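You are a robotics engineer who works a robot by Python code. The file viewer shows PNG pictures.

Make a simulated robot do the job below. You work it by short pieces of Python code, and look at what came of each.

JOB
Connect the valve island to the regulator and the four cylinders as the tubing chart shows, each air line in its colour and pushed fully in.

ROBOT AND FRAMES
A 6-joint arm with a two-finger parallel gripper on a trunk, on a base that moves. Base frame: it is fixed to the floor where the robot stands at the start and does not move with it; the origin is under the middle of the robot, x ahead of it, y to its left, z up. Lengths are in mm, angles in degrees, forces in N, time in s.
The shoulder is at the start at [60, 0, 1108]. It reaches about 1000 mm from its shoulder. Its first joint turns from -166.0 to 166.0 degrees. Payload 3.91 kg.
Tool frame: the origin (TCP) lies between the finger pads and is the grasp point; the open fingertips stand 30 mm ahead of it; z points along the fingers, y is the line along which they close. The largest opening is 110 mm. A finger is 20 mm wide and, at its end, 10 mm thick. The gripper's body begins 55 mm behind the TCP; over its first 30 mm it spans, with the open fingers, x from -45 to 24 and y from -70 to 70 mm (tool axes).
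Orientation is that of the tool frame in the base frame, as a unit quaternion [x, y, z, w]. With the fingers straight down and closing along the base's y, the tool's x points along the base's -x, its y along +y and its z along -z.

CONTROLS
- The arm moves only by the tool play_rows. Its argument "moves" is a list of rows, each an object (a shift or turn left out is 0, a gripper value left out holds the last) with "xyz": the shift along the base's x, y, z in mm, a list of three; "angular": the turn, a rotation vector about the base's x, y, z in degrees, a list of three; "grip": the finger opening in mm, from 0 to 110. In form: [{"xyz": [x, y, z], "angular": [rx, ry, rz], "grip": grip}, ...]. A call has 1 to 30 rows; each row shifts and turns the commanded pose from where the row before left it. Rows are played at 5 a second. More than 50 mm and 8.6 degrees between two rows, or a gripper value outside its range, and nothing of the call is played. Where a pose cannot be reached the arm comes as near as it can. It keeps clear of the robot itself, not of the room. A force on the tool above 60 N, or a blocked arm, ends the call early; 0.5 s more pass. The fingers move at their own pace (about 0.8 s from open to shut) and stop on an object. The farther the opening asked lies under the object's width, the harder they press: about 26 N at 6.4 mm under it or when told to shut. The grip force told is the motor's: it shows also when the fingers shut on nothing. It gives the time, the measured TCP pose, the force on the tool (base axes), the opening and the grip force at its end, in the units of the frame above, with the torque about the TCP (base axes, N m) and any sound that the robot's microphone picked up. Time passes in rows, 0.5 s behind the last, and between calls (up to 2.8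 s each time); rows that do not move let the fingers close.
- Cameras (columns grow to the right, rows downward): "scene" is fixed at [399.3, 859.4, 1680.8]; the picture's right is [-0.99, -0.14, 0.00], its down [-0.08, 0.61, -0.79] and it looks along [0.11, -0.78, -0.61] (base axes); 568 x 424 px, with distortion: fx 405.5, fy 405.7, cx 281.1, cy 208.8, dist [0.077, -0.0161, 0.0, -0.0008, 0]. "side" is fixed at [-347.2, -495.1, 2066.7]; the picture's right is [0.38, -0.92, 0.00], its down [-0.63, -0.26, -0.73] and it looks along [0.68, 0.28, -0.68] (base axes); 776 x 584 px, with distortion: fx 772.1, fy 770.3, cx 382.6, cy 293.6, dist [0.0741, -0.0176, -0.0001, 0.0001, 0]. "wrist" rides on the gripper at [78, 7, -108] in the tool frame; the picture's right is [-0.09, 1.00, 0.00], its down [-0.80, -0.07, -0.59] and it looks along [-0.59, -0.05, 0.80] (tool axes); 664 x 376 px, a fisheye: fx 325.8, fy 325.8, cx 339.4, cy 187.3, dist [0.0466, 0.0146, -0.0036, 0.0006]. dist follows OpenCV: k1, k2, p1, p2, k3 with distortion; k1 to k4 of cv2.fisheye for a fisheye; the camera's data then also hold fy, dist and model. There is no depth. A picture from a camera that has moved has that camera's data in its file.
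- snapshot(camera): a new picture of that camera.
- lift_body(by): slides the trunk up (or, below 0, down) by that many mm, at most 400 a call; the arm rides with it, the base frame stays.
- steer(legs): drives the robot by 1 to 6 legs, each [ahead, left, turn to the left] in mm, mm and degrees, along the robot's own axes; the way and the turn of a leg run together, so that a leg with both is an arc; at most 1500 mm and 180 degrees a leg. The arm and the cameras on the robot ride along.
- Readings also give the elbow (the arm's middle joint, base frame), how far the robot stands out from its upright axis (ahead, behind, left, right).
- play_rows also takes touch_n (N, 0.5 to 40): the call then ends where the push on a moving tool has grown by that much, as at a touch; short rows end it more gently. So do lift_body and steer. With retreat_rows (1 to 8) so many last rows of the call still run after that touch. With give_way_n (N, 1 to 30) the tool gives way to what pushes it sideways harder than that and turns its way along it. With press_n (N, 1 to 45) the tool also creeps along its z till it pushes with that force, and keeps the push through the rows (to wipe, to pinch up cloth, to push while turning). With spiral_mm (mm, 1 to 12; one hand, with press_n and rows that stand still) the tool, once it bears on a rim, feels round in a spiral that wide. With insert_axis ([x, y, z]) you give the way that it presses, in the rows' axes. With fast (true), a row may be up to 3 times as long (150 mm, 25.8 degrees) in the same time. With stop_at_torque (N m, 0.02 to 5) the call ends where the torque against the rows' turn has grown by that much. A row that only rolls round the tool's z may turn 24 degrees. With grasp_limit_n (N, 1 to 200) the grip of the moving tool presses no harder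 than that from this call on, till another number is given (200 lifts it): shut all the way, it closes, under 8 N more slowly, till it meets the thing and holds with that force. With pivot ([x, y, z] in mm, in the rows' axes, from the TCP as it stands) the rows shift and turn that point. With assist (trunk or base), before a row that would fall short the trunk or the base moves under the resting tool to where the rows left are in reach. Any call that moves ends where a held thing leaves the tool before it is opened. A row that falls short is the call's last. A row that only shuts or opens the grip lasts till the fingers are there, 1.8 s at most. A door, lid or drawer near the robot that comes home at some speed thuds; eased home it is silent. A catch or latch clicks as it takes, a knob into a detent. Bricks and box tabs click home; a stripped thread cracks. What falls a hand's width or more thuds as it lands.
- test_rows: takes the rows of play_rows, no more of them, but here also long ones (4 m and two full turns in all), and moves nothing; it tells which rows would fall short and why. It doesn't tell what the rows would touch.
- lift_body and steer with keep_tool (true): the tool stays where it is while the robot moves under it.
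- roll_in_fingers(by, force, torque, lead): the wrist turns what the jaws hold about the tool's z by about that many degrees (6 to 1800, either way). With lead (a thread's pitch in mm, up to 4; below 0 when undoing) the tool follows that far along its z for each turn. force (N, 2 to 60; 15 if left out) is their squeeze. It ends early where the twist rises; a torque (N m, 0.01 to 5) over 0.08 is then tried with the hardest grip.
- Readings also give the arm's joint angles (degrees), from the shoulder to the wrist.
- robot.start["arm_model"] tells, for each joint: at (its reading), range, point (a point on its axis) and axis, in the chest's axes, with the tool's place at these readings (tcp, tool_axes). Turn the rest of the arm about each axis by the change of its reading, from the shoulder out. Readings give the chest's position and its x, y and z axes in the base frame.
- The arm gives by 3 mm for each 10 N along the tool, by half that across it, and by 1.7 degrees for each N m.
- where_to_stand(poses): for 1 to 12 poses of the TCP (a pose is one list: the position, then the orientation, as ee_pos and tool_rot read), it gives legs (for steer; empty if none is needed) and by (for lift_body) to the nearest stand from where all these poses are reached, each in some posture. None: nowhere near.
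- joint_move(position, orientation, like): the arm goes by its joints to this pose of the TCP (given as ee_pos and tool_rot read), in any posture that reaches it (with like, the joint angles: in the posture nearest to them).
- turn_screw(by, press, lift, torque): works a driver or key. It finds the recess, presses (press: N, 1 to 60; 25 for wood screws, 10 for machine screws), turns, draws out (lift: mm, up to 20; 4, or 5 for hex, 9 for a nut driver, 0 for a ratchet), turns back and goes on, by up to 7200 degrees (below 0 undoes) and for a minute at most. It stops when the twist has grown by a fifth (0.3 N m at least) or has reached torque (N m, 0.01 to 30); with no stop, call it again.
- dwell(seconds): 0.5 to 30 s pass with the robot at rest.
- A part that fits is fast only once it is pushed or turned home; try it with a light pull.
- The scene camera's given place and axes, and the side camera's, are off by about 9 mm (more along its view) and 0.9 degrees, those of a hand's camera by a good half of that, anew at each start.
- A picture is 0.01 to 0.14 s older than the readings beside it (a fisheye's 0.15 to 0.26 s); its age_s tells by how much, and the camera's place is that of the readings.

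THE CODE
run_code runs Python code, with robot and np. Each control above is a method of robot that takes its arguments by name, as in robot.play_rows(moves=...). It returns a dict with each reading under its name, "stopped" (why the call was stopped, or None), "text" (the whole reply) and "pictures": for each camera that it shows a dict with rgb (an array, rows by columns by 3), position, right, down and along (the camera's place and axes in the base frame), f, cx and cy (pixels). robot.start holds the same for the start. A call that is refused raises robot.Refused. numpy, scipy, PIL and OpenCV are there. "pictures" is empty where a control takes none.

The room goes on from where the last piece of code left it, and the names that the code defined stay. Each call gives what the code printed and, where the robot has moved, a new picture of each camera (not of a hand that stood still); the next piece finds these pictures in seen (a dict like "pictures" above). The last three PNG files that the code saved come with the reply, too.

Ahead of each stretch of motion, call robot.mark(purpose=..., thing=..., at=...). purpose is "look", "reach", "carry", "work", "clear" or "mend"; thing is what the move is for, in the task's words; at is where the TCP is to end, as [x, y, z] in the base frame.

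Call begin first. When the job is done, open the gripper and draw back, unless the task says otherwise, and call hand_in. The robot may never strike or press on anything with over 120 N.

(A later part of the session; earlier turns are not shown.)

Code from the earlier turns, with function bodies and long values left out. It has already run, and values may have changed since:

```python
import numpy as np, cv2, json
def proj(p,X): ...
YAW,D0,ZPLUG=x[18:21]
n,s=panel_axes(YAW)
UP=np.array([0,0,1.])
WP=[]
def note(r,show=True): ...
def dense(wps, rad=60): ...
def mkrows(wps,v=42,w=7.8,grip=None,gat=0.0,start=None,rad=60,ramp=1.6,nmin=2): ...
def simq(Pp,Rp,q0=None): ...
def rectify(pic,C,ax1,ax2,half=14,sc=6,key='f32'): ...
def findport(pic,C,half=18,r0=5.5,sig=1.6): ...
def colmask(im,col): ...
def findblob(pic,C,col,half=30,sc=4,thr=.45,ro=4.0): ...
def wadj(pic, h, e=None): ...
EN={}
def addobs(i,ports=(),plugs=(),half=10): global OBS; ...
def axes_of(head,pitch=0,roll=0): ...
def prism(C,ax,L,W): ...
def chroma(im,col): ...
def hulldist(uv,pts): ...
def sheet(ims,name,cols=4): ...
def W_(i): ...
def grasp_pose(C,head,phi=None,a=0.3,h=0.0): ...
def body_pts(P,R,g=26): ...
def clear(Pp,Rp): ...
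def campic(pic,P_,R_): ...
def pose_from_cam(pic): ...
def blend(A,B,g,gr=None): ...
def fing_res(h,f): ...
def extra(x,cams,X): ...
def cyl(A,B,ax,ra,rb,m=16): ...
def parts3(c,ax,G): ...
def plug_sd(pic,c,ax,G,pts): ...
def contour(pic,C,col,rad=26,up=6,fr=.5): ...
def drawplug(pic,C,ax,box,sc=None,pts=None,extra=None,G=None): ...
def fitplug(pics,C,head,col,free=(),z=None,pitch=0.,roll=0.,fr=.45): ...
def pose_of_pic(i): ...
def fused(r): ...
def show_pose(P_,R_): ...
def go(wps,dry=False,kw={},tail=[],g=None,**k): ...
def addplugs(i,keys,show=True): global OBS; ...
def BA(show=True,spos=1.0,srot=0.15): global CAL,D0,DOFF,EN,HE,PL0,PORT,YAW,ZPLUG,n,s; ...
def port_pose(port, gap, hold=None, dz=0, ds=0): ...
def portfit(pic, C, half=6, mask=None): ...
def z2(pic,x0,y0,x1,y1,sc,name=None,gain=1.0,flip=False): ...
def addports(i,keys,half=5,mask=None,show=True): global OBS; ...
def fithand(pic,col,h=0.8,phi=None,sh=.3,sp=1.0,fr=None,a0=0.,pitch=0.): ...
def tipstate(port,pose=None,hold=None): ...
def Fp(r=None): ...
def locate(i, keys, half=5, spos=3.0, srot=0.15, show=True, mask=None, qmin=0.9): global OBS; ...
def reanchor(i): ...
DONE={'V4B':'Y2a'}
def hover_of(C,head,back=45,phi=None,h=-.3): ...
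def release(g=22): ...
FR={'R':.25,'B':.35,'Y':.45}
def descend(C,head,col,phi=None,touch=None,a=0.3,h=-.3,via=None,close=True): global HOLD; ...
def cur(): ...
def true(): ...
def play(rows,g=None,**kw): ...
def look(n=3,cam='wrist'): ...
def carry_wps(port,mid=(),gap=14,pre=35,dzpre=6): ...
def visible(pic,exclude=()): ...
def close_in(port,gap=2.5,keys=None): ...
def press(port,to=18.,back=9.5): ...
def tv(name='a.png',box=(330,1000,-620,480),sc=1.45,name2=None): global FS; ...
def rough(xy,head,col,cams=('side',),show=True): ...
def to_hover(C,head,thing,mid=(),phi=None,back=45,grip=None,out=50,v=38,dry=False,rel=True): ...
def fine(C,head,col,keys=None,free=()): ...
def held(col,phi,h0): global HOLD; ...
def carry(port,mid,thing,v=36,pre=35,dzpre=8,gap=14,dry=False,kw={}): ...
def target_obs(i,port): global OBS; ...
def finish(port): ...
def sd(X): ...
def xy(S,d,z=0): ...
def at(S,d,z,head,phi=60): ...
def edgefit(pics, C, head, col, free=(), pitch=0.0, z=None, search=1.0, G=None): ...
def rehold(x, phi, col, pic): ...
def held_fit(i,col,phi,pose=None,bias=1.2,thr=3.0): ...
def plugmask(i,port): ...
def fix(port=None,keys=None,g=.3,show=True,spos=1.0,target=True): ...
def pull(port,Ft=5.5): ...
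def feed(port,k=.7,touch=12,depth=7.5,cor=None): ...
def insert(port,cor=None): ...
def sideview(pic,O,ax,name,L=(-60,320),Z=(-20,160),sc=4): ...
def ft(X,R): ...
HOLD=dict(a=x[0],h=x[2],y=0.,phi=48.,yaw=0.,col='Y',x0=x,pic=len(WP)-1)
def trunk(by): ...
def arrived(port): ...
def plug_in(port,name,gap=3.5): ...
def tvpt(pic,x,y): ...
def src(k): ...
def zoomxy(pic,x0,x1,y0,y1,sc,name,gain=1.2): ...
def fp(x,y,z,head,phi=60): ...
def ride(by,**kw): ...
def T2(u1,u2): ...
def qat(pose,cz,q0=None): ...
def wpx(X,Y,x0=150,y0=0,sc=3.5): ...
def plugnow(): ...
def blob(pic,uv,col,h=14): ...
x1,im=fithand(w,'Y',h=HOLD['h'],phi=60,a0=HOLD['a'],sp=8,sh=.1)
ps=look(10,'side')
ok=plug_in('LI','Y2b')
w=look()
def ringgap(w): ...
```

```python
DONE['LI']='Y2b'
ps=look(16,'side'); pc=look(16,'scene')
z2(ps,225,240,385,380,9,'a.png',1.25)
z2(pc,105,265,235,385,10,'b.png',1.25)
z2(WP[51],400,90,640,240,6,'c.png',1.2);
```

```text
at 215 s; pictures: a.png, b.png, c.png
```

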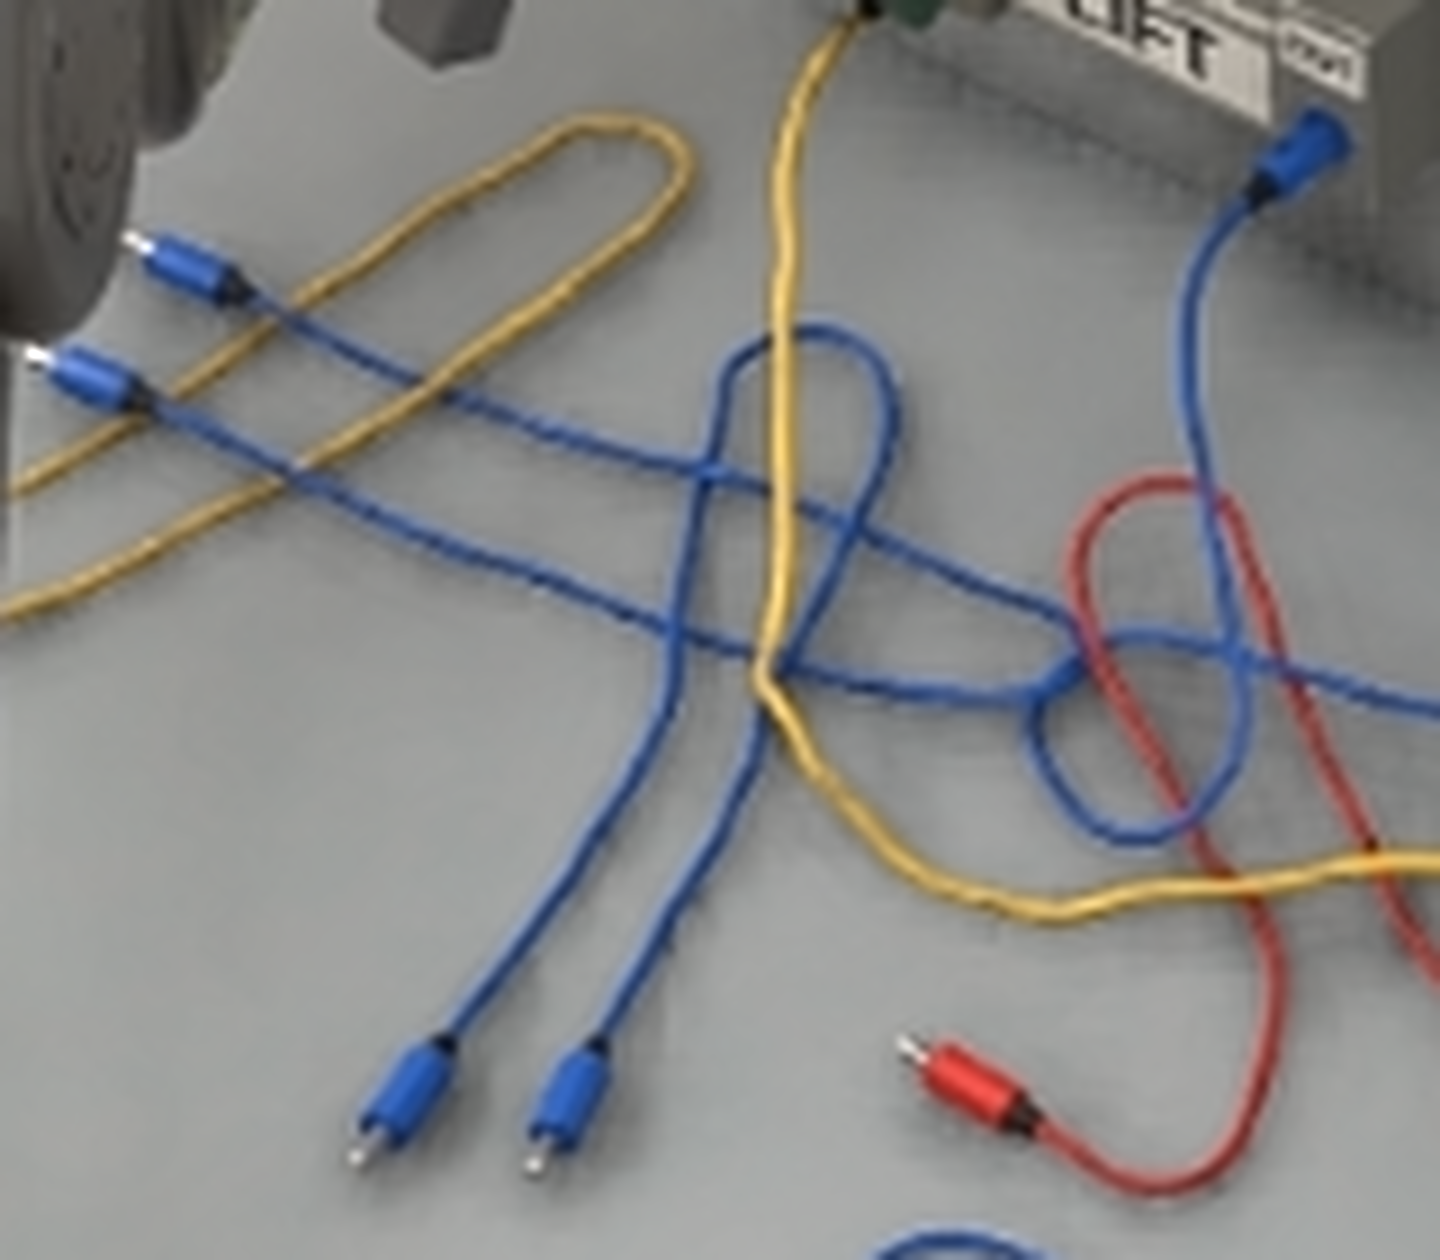

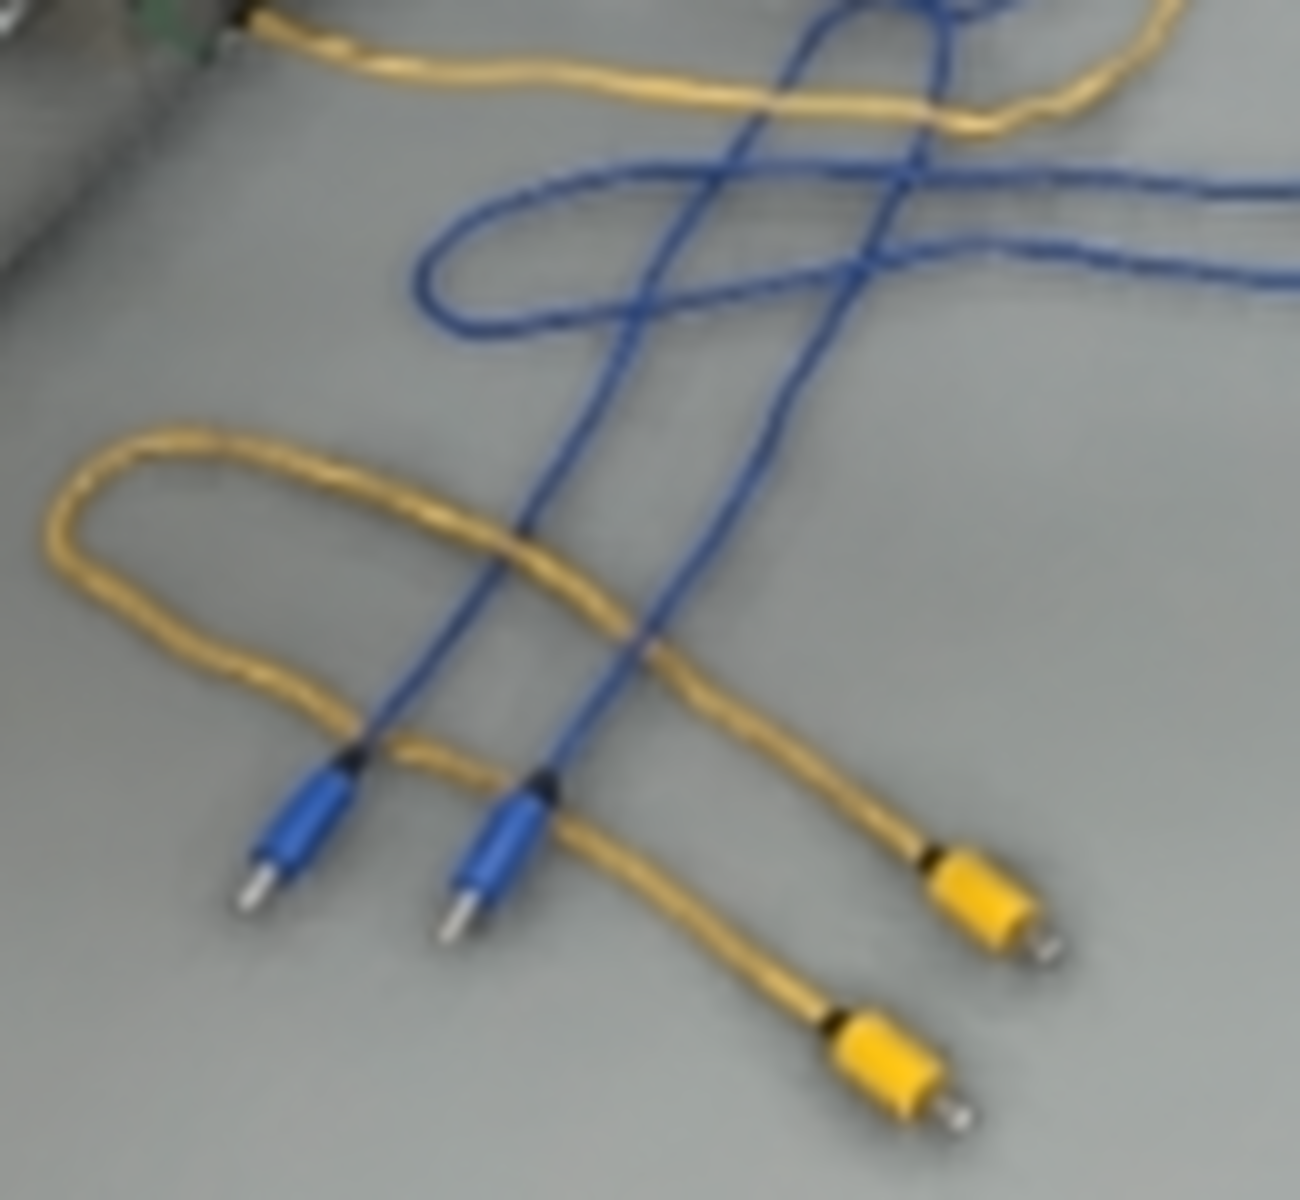

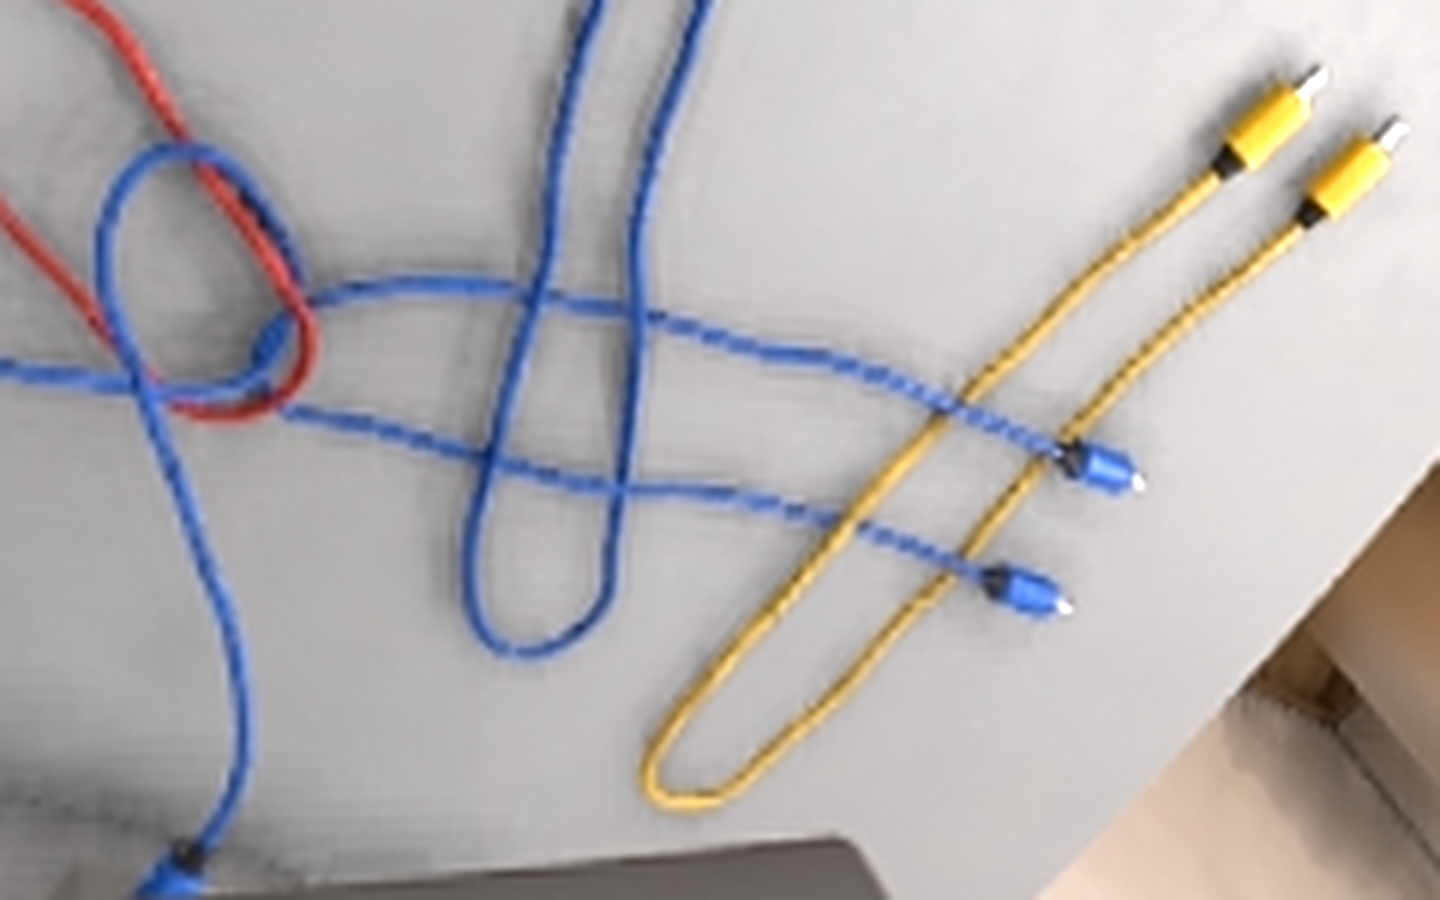

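```python
tv('a.png',(330,980,-600,420),1.2)
f=rough((490,-328),110,'Y'); C=f['C']; hd=f['head']; sheet(f['ims'],'b.png')
mid=[at(-130,170,175,10,66)+(90,),at(200,270,150,80,68)+(90,)]
to_hover(C,hd,'x',mid=mid,phi=60,dry=True,v=42)
```

```text
rough [ 488.4 -327.2  828.6] 131.3 0.33
23 rows; q min [ -20.   30.   44.  -22.   44. -172.    0.] max [ 40.  63.  81.  24. 100.  45.   0.] end [  40.   61.   52.    4.   97. -172.    0.] dq [ 5.  6.  8.  7.  5. 16.  0.] clear of face plane 12, lowest 39.7 over table
at 215 s; pictures: a.png, b.png
```

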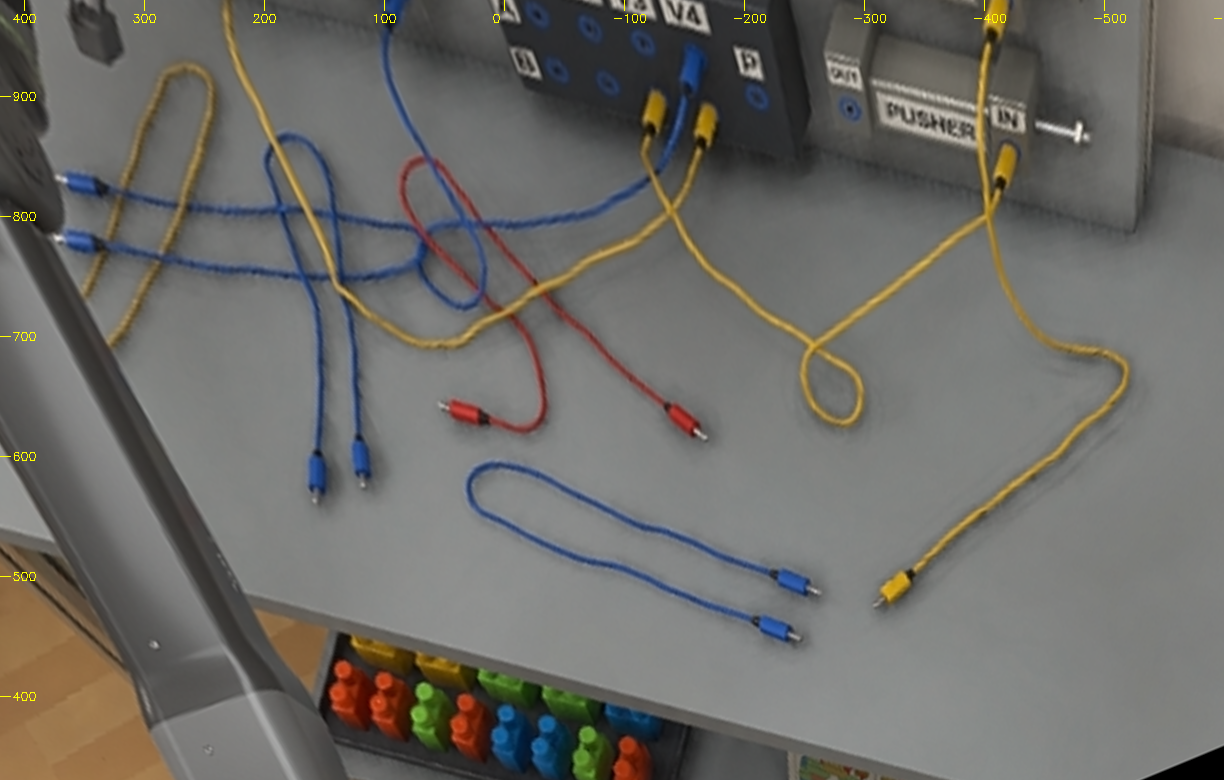

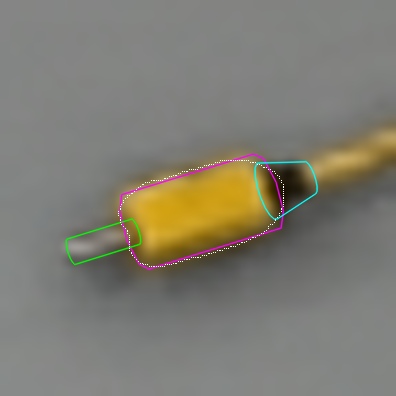

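```python
w=to_hover(C,124,'yellow air line end for V1 B',mid=mid,phi=60,v=42,grip=25)
f=fine(C,hd,'Y')
```

```text
22 rows; q min [ -20.   30.   44.  -22.   44. -166.    0.] max [41. 63. 81. 24. 99. 45.  0.] end [  41.   60.   52.    7.   96. -166.    0.] dq [ 5.  6.  8.  7.  5. 16.  0.] clear of face plane 12, lowest 39.7 over table
released 22.4 [0.7 0.1 0.2]
t 221.5 pos [510.2, -358.7, 892.7] head -235.8 phi 59.7 roll 0.0 F [0.8, 0.1, -0.5] T [0.02, 0.02, 0.0] g 25.4 0.0 q [  41.    60.8   51.4    7.5   97.1 -166.1] chest [51.3, 39.0, 1008.1] STOP None
    ["joints allow a turn about the tool's z of: [330.0, 0.0]"]
   read-cmd (n,s,z) [ 1.1  0.4 -0.6] [0.21 0.19 0.17]
pic 60
fine [ 490.8 -327.4  131.9] rms 0.26 moved [ 2.4 -0.2  0. ]
at 222 s; pictures: scene, wrist, side, a.png
```

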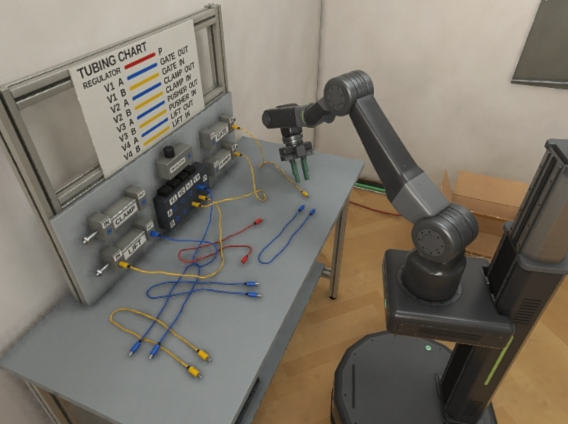

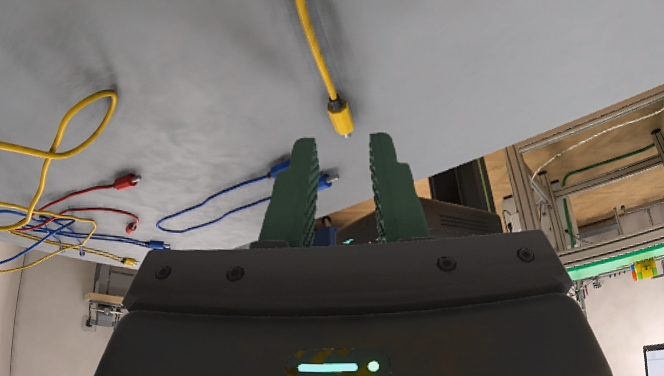

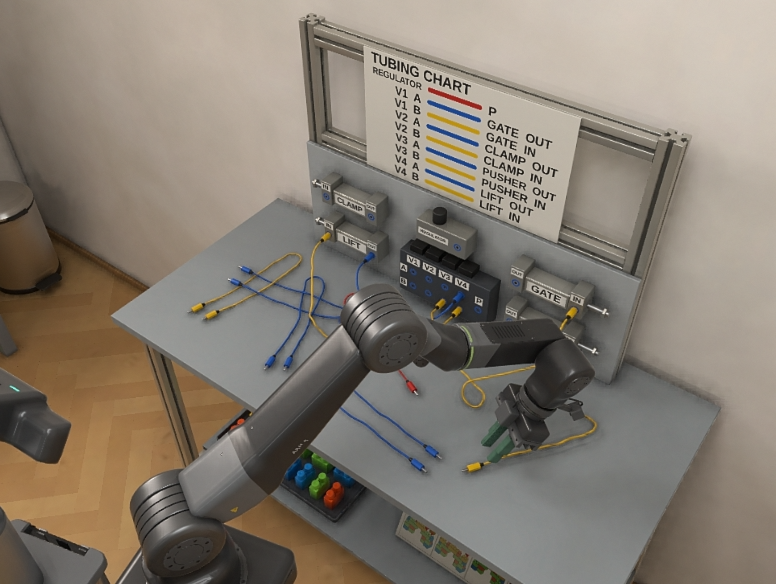

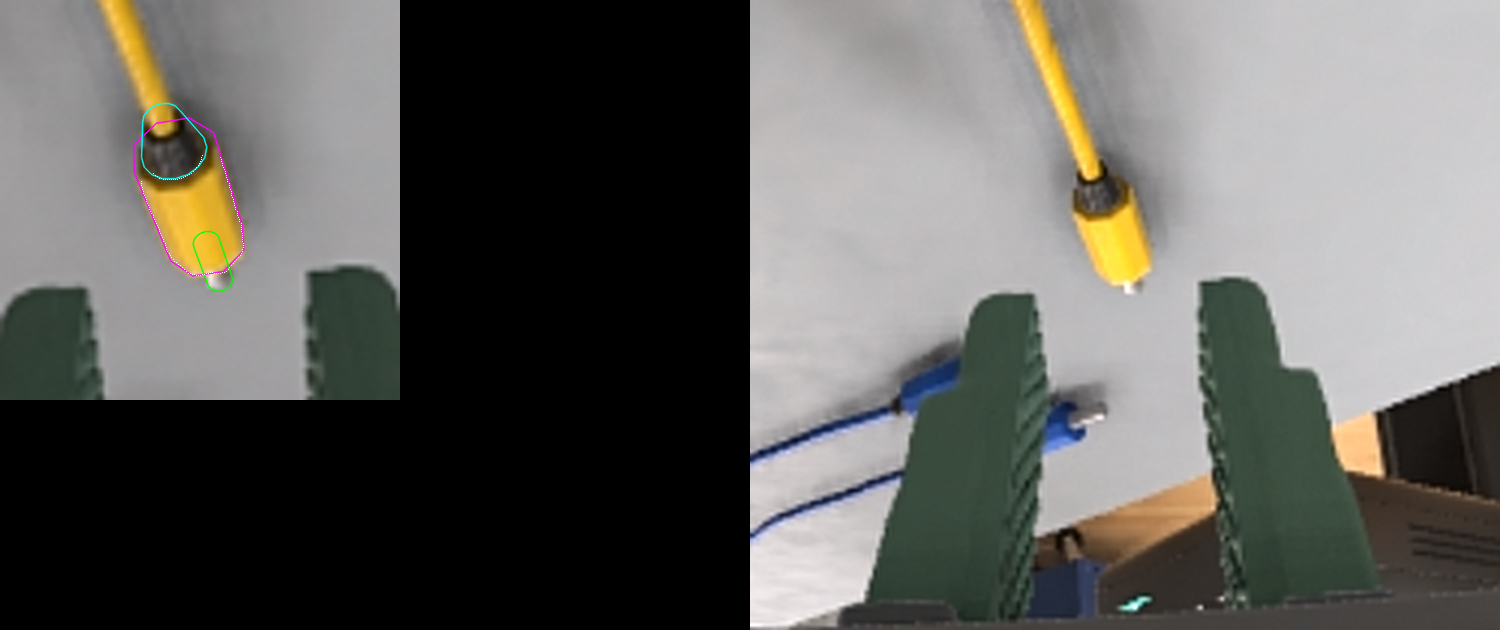

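```python
def grab_touch(C,head,col,phi=60,a=-1.0,dz=-1.7):
    # C: plug centre at its expected height; touch the table, then shut
    global HOLD
    Pg,Rg=grasp_pose(C,head,phi,a=a,h=1.0); P_,R_=cur(); back=(Pg-P_)@Rg[:,2]
    r=go([(Pg-0.5*back*Rg[:,2],Rg,15),(Pg,Rg)],v=16,ramp=1.4)
    if Fp()[2]<2:
        r=go([(Pg-5*UP,Rg)],v=1.25,ramp=.3,kw=dict(touch_n=2.0))
    zt=(true()[0]+30*true()[1][:,2])[2]-ZPLUG; print('touch at %.1f'%zt,Fp(),bool(r['stopped']))
    r=play([{'grip':0}]); w=look(); h=6-10*np.cos(np.radians(phi))
    x,im=fithand(w,col,h=h,phi=phi,sp=3); HOLD=dict(a=x[0],h=x[2],y=0.,phi=phi,yaw=0.,col=col,x0=x,pic=len(WP)-1)
    sheet([im,z2(w,260,90,430,250,3,None,1.3)],'a.png'); return r
f=fitplug([W_(len(WP)-1)],f['C'],f['head'],'Y',fr=FR['Y'],z=ZPLUG-1.7); print(f['C'],f['head'])
r=grab_touch(f['C'],126,'Y')
```

```text
[ 489.51445689 -325.38813103  826.93902717] 132.11468405243863
t 222.9 pos [498.9, -338.0, 850.9] head -234.1 phi 60.0 roll 0.2 F [0.0, 0.0, -0.9] T [0.0, 0.0, -0.03] g 25.4 0.1 q [  39.9   61.4   57.9    6.9   89.8 -167.5] chest [51.3, 39.1, 1008.1] STOP None
    ["joints allow a turn about the tool's z of: [340.0, 0.0]"]
   read-cmd (n,s,z) [-0.1 -0.3 -3. ] [-0.16  0.15 -0.13]
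t 224.2 pos [497.1, -340.5, 851.8] head -234.1 phi 60.0 roll 0.2 F [-0.7, -0.7, 0.0] T [-0.01, -0.03, 0.0] g 25.4 0.0 q [  40.1   61.5   58.     6.8   89.7 -167.7] chest [51.3, 39.1, 1008.1] STOP stopped in row 4: the force on the tool changed by as much as was asked; the commanded pose now lies on the row's line, as far along as the tool got
    ["joints allow a turn about the tool's z of: [340.0, 0.0]", "stopped in row 4: the force on the tool changed by as much as was asked; the commanded pose now lies on the row's line, as far along as the tool got"]
   read-cmd (n,s,z) [-1.2  2.6  0. ] [-0.14  0.14 -0.12]
touch at -2.8 [-0.5  0.9  0. ] True
t 224.9 pos [496.8, -340.5, 852.0] head -234.1 phi 59.9 roll 0.3 F [0.4, -0.6, 0.7] T [0.01, 0.02, -0.01] g 11.9 25.6 q [  40.1   61.5   57.9    6.8   89.8 -167.7] chest [51.2, 39.1, 1008.1] STOP None
    ['mean force: [-0.33, -0.1, 0.19]', "joints allow a turn about the tool's z of: [340.0, 0.0]"]
   read-cmd (n,s,z) [-1.2  2.2  0.2] [-0.06  0.21 -0.08]
pic 61
in hand: a 2.45 y -0.06 h 1.00 yaw -0.1 pitch 1.5  rms 0.28 n 237
at 225 s; pictures: scene, wrist, side, a.png
```

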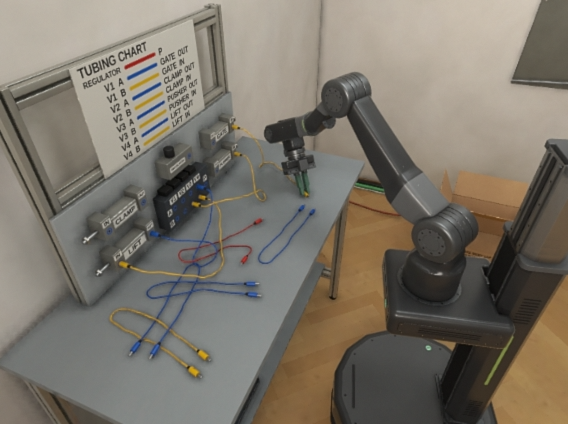

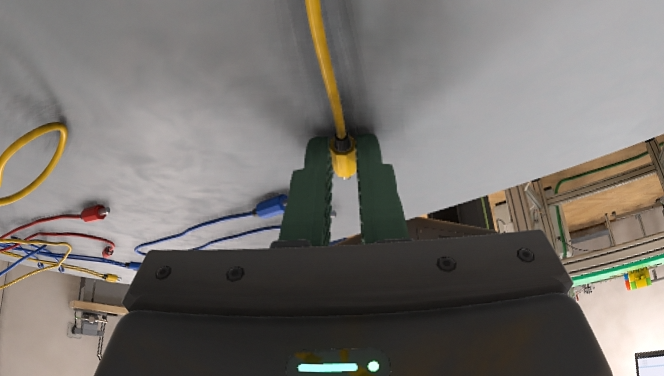

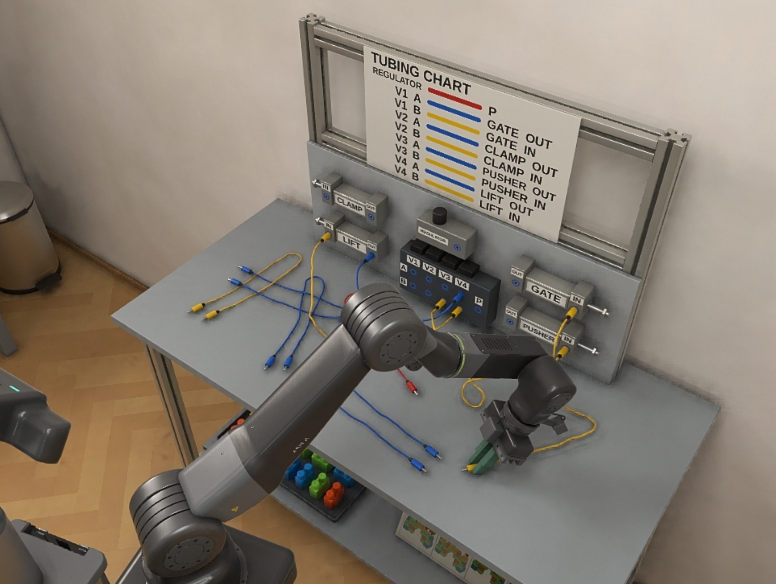

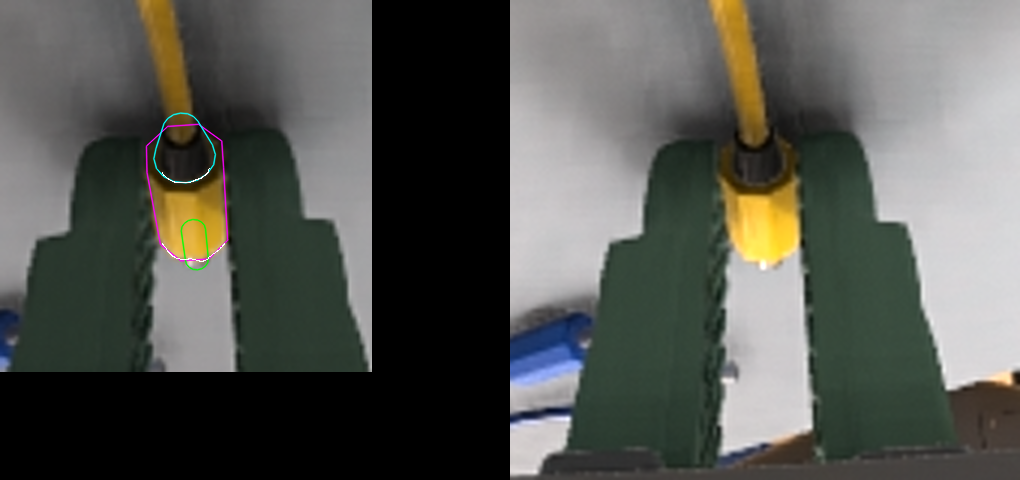

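```python
print(sd(f['C']))
mid=[at(345,292,70,122)+(40,),at(220,220,190,60,64)+(90,),at(25,110,135,-8,61)+(50,)]
carry('V1B',mid,'yellow air line end',dry=True,v=36,pre=22,dzpre=18)
w=carry('V1B',mid,'yellow air line end',v=36,pre=22,dzpre=18)
tv('b.png',(450,980,-600,420),1.2)
```

```text
[349. 295.]
23 rows; q min [  -0.   34.   57.  -16.   29. -168.    0.] max [40. 61. 79. 28. 96. 27.  0.] end [  0.  53.  69. -16.  29.  27.   0.] dq [ 4.  4.  4.  9.  6. 17.  0.] clear of face plane 32, lowest -1.8 over table
23 rows; q min [  -0.   34.   57.  -16.   29. -168.    0.] max [40. 61. 79. 28. 96. 27.  0.] end [  0.  53.  69. -16.  29.  27.   0.] dq [ 4.  4.  4.  9.  6. 17.  0.] clear of face plane 32, lowest -1.8 over table
t 230.2 pos [811.5, -48.5, 904.6] head -14.6 phi 60.2 roll -0.0 F [0.3, 0.2, 0.0] T [0.0, -0.02, -0.01] g 11.9 25.7 q [  0.   53.3  69.1 -15.1  29.4  26.1] chest [50.9, 40.1, 1008.2] STOP None
    ["joints allow a turn about the tool's z of: [140.0, -200.0]"]
   read-cmd (n,s,z) [ 0.5 -1.6 -1.3] [0.02 0.19 0.25]
pic 62
in hand: a 1.09 y 0.02 h 1.02 yaw 0.5 pitch 2.6  rms 0.47 n 128
  P ds 0.51 dz -2.43 q 0.61;  PO ds 0.31 dz -2.65 q 0.96;  V1B ds -0.41 dz -2.46 q 0.97;
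  e [0.43 0.28 1.79] [-0.1  -0.09 -0.01] rms 0.1 pos [811.7 -49.3 906.9] head -14.7 phi 60.0 roll -0.1
  tip in/right/up [-13.  -1.   1.]  commanded [-13.6  -0.5   0.1]
  ring residual ds -0.02 dz -0.06 q 0.97
at 230 s; pictures: scene, wrist, side, a.png, b.png
```

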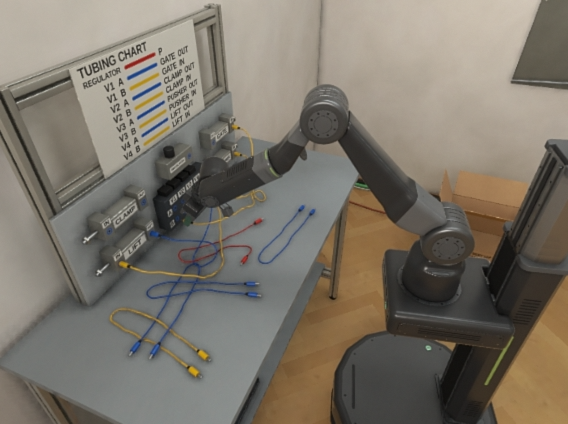

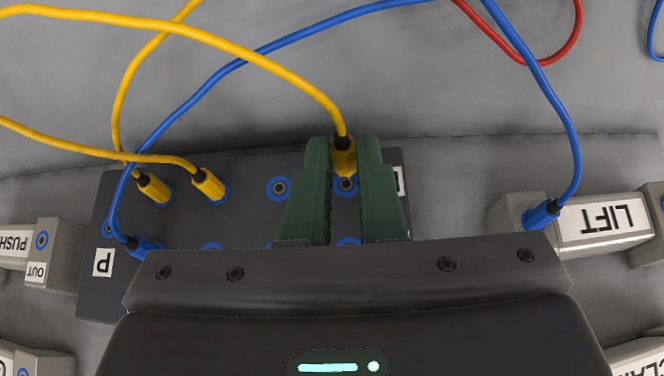

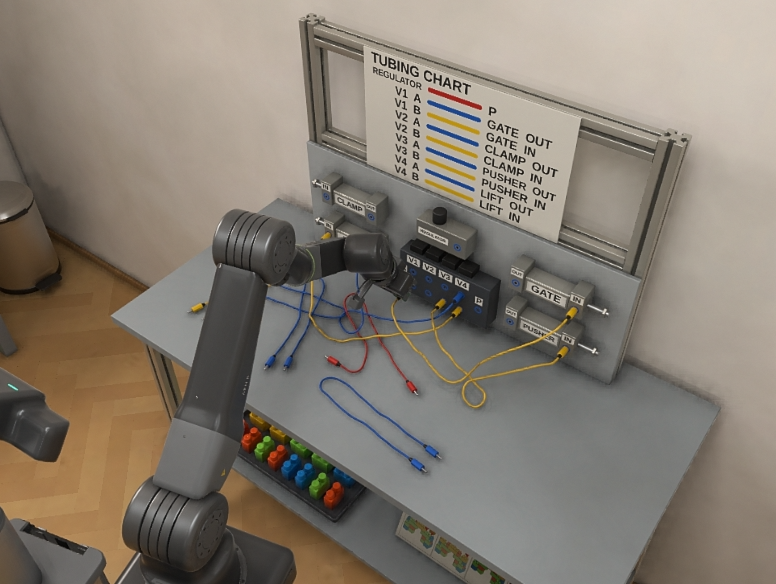

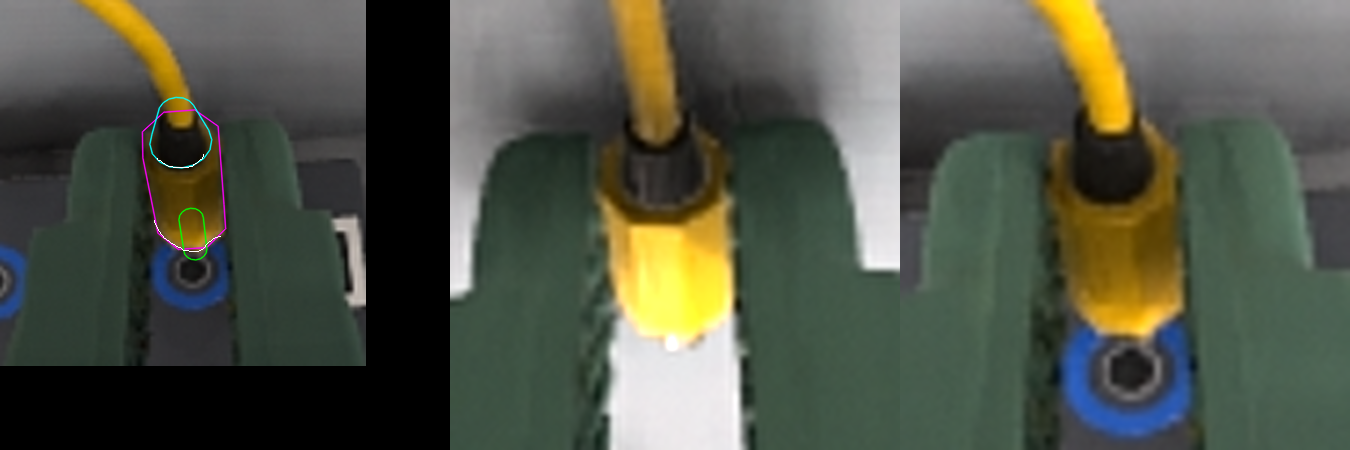

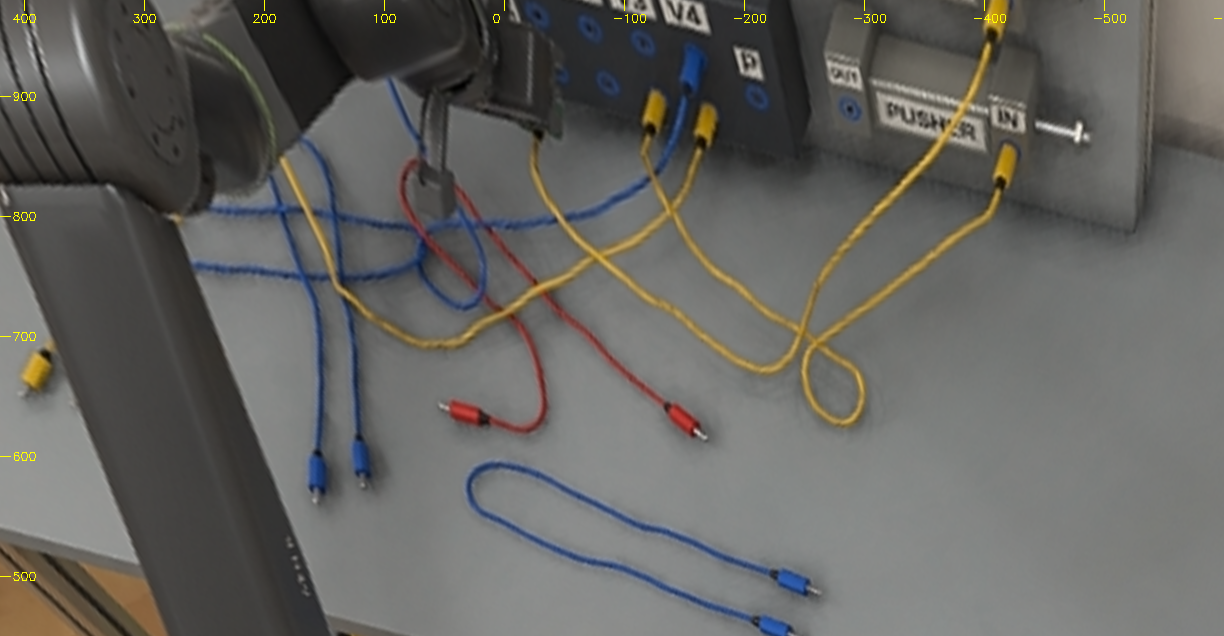

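```python
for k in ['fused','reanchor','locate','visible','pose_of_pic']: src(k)
for i in sorted(EN)[-12:]:
    try:
        print(i,(pose_of_pic(i)[0]-WP[i]['raw'][0][0]).round(1),(pose_of_pic(i)[0]-WP[i]['raw'][1][0]).round(1),WP[i]['raw'][0][0].round())
    except Exception as e: print(i,e)
```

```text
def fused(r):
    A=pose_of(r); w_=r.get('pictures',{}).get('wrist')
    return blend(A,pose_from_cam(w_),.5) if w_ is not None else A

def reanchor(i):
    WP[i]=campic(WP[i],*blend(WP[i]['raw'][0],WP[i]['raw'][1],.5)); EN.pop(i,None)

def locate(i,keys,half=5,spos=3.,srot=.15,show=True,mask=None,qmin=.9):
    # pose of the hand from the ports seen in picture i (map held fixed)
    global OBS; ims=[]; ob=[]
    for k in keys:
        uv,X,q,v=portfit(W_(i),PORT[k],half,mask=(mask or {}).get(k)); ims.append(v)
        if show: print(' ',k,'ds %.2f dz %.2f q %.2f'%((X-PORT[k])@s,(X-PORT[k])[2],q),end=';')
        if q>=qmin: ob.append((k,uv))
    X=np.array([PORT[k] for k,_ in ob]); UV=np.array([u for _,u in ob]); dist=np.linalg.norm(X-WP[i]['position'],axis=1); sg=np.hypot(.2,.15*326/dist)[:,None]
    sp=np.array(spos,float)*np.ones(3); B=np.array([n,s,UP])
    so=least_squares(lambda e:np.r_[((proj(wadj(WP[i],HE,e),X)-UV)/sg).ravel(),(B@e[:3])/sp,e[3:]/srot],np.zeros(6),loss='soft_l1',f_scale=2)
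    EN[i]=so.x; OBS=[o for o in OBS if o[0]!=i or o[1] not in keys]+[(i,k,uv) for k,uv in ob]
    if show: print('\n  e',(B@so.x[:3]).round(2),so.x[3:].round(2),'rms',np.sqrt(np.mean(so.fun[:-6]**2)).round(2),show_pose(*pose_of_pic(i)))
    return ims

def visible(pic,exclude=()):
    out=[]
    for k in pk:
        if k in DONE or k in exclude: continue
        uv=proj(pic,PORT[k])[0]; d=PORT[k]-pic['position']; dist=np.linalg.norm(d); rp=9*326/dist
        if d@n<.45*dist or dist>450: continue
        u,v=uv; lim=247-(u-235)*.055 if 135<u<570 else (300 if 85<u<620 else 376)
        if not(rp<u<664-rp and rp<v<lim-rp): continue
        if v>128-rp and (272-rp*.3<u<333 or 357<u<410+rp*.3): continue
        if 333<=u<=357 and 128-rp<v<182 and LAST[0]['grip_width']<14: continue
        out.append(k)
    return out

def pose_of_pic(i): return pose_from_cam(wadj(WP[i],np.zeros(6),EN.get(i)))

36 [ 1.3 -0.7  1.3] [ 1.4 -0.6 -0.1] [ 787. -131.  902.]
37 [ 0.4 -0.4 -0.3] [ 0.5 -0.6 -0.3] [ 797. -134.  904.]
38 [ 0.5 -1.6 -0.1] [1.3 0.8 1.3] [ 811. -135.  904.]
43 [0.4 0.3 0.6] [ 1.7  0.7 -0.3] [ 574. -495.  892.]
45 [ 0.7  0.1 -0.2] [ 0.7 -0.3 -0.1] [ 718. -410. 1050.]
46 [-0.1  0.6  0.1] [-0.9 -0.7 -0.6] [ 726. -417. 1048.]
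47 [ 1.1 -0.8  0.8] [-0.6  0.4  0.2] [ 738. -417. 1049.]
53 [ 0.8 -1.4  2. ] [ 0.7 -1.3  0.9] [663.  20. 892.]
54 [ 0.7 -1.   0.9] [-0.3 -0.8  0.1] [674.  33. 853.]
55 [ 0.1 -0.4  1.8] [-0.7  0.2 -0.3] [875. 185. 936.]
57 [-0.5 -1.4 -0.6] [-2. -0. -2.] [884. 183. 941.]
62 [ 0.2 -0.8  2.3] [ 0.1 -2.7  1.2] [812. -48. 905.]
at 230 s; pictures: none, as the robot has not moved
```

```python
def pull(port,Ft=6.5):
    L=-(max(0,-Fp()[0])+Ft)/2.2; m=max(2,int(np.ceil(abs(L)/4)))
    r=play([{'xyz':(L/m*n).tolist()} for _ in range(m)]+[{},{}])
    w=look(); fix(port,g=0,show=False,spos=1.5,target=False)
    print('  pulled: F',Fp(),[l for l in r['text'].split('\n') if l.startswith('heard')], 'ring',ringgap(w) if HOLD['col']!='B' else '')
    z2(w,260,100,430,250,5,'a.png',1.5); return r
HOLD.update(a=1.7,h=0.8)
ok=plug_in('V1B','Y4a'); print(ok,DONE)
```

```text
t 231.6 pos [821.1, -51.5, 905.7] head -14.5 phi 60.1 roll -0.0 F [-0.3, 1.0, -0.1] T [-0.01, -0.04, 0.0] g 11.9 26.1 q [  0.4  54.3  66.6 -14.1  30.7  24.7] chest [51.0, 40.0, 1008.2] STOP None
    ["joints allow a turn about the tool's z of: [140.0, -190.0]"]
   read-cmd (n,s,z) [-0.7 -1.1 -0.4] [-0.02  0.08  0.37]
pic 63
  P ds -0.39 dz -1.53 q 0.52;  PO ds -0.54 dz -1.64 q 0.96;  V1B ds -1.09 dz -1.44 q 0.96;
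  e [0.4  0.86 0.97] [-0.09 -0.05 -0.03] rms 0.11 pos [821.4 -52.8 906.9] head -14.6 phi 60.0 roll -0.1
  tip in/right/up [-3.6 -0.   0.8]  commanded [-3.6 -0.3 -0.1]
  ring residual ds -0.05 dz -0.04 q 0.96
t 233.0 pos [830.5, -54.7, 904.3] head -14.6 phi 60.4 roll -0.1 F [-3.7, -0.7, -1.1] T [0.03, 0.12, -0.03] g 11.9 25.9 q [  0.5  55.5  64.1 -13.3  32.4  23.8] chest [50.7, 40.1, 1008.2] STOP None
    ["joints allow a turn about the tool's z of: [150.0, -190.0]"]
   read-cmd (n,s,z) [-1.7 -0.2 -1.1] [0.06 0.42 0.19]
  fed: tip [ 5.6 -0.6 -2.1] cmd [ 7.5 -0.3 -0.6] F [-3.4  1.6 -1.1]
t 234.2 pos [836.0, -57.1, 905.8] head -14.9 phi 61.0 roll -0.2 F [-14.5, 2.2, 0.2] T [0.07, 0.31, -0.08] g 11.9 26.1 q [  0.7  56.5  61.7 -12.6  34.1  22.9] chest [49.8, 39.8, 1008.4] STOP None
    ["joints allow a turn about the tool's z of: [150.0, -190.0]", 'heard: snap']
   read-cmd (n,s,z) [-6.3  0.7  0.4] [ 0.08  1.   -0.07]
  pressed: tip [11.2  0.5 -1. ] cmd [18.  -0.3 -0.6] F [-14.6   1.6   0.2] ['heard: snap']
t 235.3 pos [835.5, -55.6, 904.5] head -14.8 phi 59.8 roll -0.1 F [8.4, -0.9, -0.8] T [-0.02, -0.11, 0.0] g 11.9 26.3 q [  0.6  55.8  63.6 -13.5  31.7  23.8] chest [51.7, 39.4, 1007.5] STOP None
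    ['mean force: [6.57, -1.52, -0.8]', "joints allow a turn about the tool's z of: [150.0, -190.0]"]
   read-cmd (n,s,z) [ 2.4 -0.7 -0.9] [-0.1  -0.15  0.05]
pic 64
  tip in/right/up [11.4 -1.1 -0.6]  commanded [ 8.4 -0.3 -0.6]
  pulled: F [ 6.7 -0.2 -0.8] [] ring (10.2, 15.6, 5.4)
HOLDS
True {'V4B': 'Y2a', 'V4A': 'B3a', 'LO': 'B3b', 'PI': 'Y3a', 'V3B': 'Y3b', 'GI': 'Y4b', 'LI': 'Y2b', 'V1B': 'Y4a'}
at 235 s; pictures: scene, wrist, side, a.png
```

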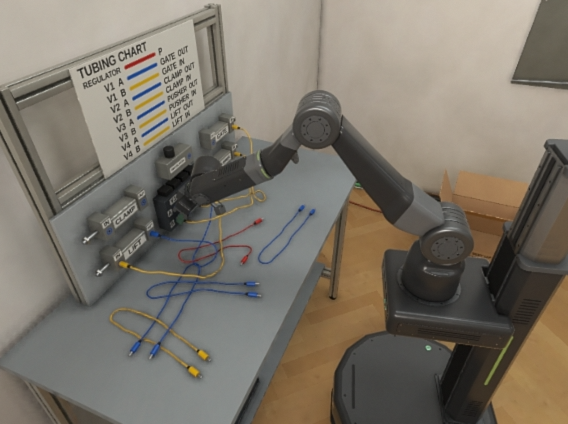

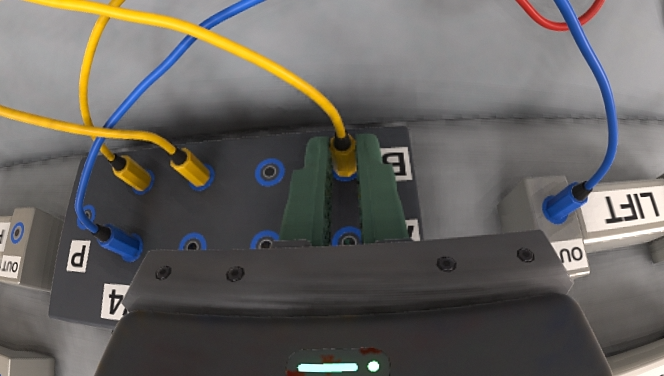

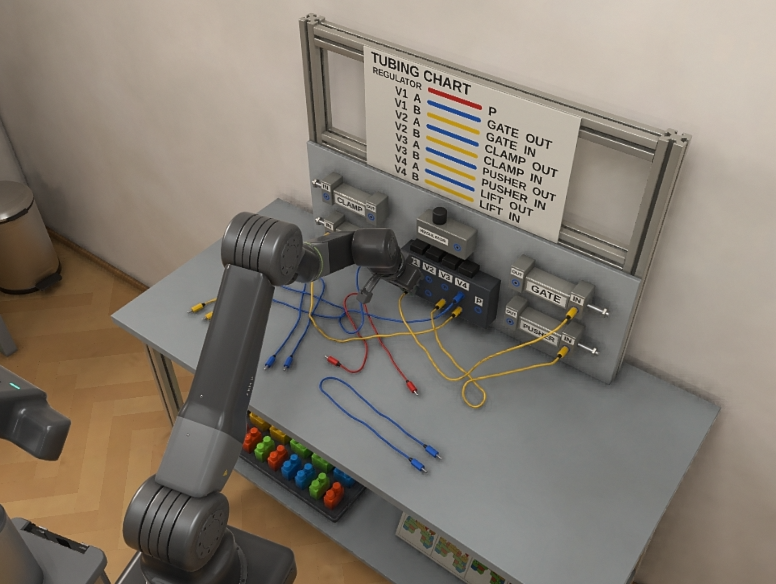

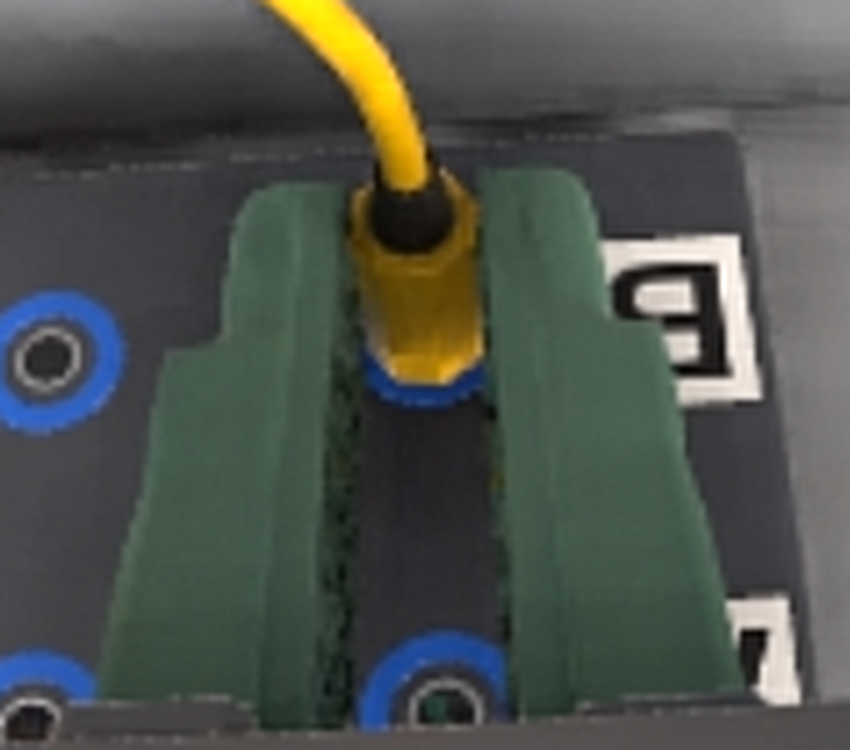

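```python
from scipy import ndimage
from scipy.interpolate import CubicSpline
def ridge(pic,col):
    im=pic.get('f32',pic['rgb']).astype(np.float32); m=colmask(im,col)/(im.max(-1)+40); m=np.clip(m,0,None)
    return m
def curvefit(pics,col,init,thr=.25,lam=.02,sig=(2.5,1.2)):
    X=np.array(init,float); t=np.arange(len(X)); tt=np.linspace(0,len(X)-1,12*(len(X)-1)+1)
    Bm=CubicSpline(t,np.eye(len(X)))(tt); X0=X.copy()
    from scipy.optimize import minimize
    for sg in sig:
        maps=[cv2.GaussianBlur(np.clip(ridge(p,col)/np.percentile(ridge(p,col),99.9),0,1),(0,0),sg) for p in pics]
        def cost(x):
            Y=x.reshape(-1,3); Pn=Bm@Y; c=0
            for p,m in zip(pics,maps):
                uv=proj(p,Pn); c-=ndimage.map_coordinates(m,[uv[:,1],uv[:,0]],order=1,mode='constant').mean()/m.max()
            d=np.linalg.norm(np.diff(Y,axis=0),axis=1); d0=np.linalg.norm(np.diff(X0,axis=0),axis=1)
            return c+lam*(np.mean((d-d0)**2)/10+np.mean((Y-X0)**2)/400+np.mean(np.diff(Y[:,2],2)**2)/20+np.sum(np.clip(ZPLUG-4.5-Y[:,2],0,None)**2))
        X=minimize(cost,X.ravel(),method='L-BFGS-B',options=dict(eps=.05)).x.reshape(-1,3)
    return X
def drawcurve(pic,X,box,sc,gain=1.2):
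    im=z2(pic,*box,sc,None,gain).copy(); uv=(proj(pic,X)-box[:2]+.5)*sc
    for k,u in enumerate(uv): cv2.circle(im,tuple(u.astype(int)),3,(0,255,0),1); cv2.putText(im,str(k),tuple((u+[4,0]).astype(int)),0,.4,(0,255,0),1)
    return im
init=[[745,25,2],[770,50,12],[795,70,14],[820,76,10],[838,66,4],[838,45,0],[820,28,-3],[795,8,-3]]
init=np.array(init,float)+[0,0,ZPLUG]
pics=[ps,W_(55),W_(62)]
X=curvefit(pics,'R',init)
for p in X: print(p.round(),sd(p),round(p[2]-ZPLUG,1))
sheet([drawcurve(ps,X,np.array([320,280,400,360]),6),drawcurve(W_(55),X,np.array([0,0,160,160]),3),drawcurve(W_(62),X,np.array([440,0,600,160]),3)],'a.png',3)
```

```text
[743.  29. 831.] [-58. 141.] 2.7
[767.  54. 837.] [-89. 124.] 7.9
[791.  74. 841.] [-115.  106.] 11.9
[811.  74. 846.] [-120.   87.] 17.2
[836.  67. 839.] [-119.   61.] 10.5
[832.  46. 831.] [-98.  59.] 2.1
[817.  34. 826.] [-83.  71.] -2.2
[793.  14. 824.] [-57.  89.] -4.5
at 235 s; pictures: a.png
```

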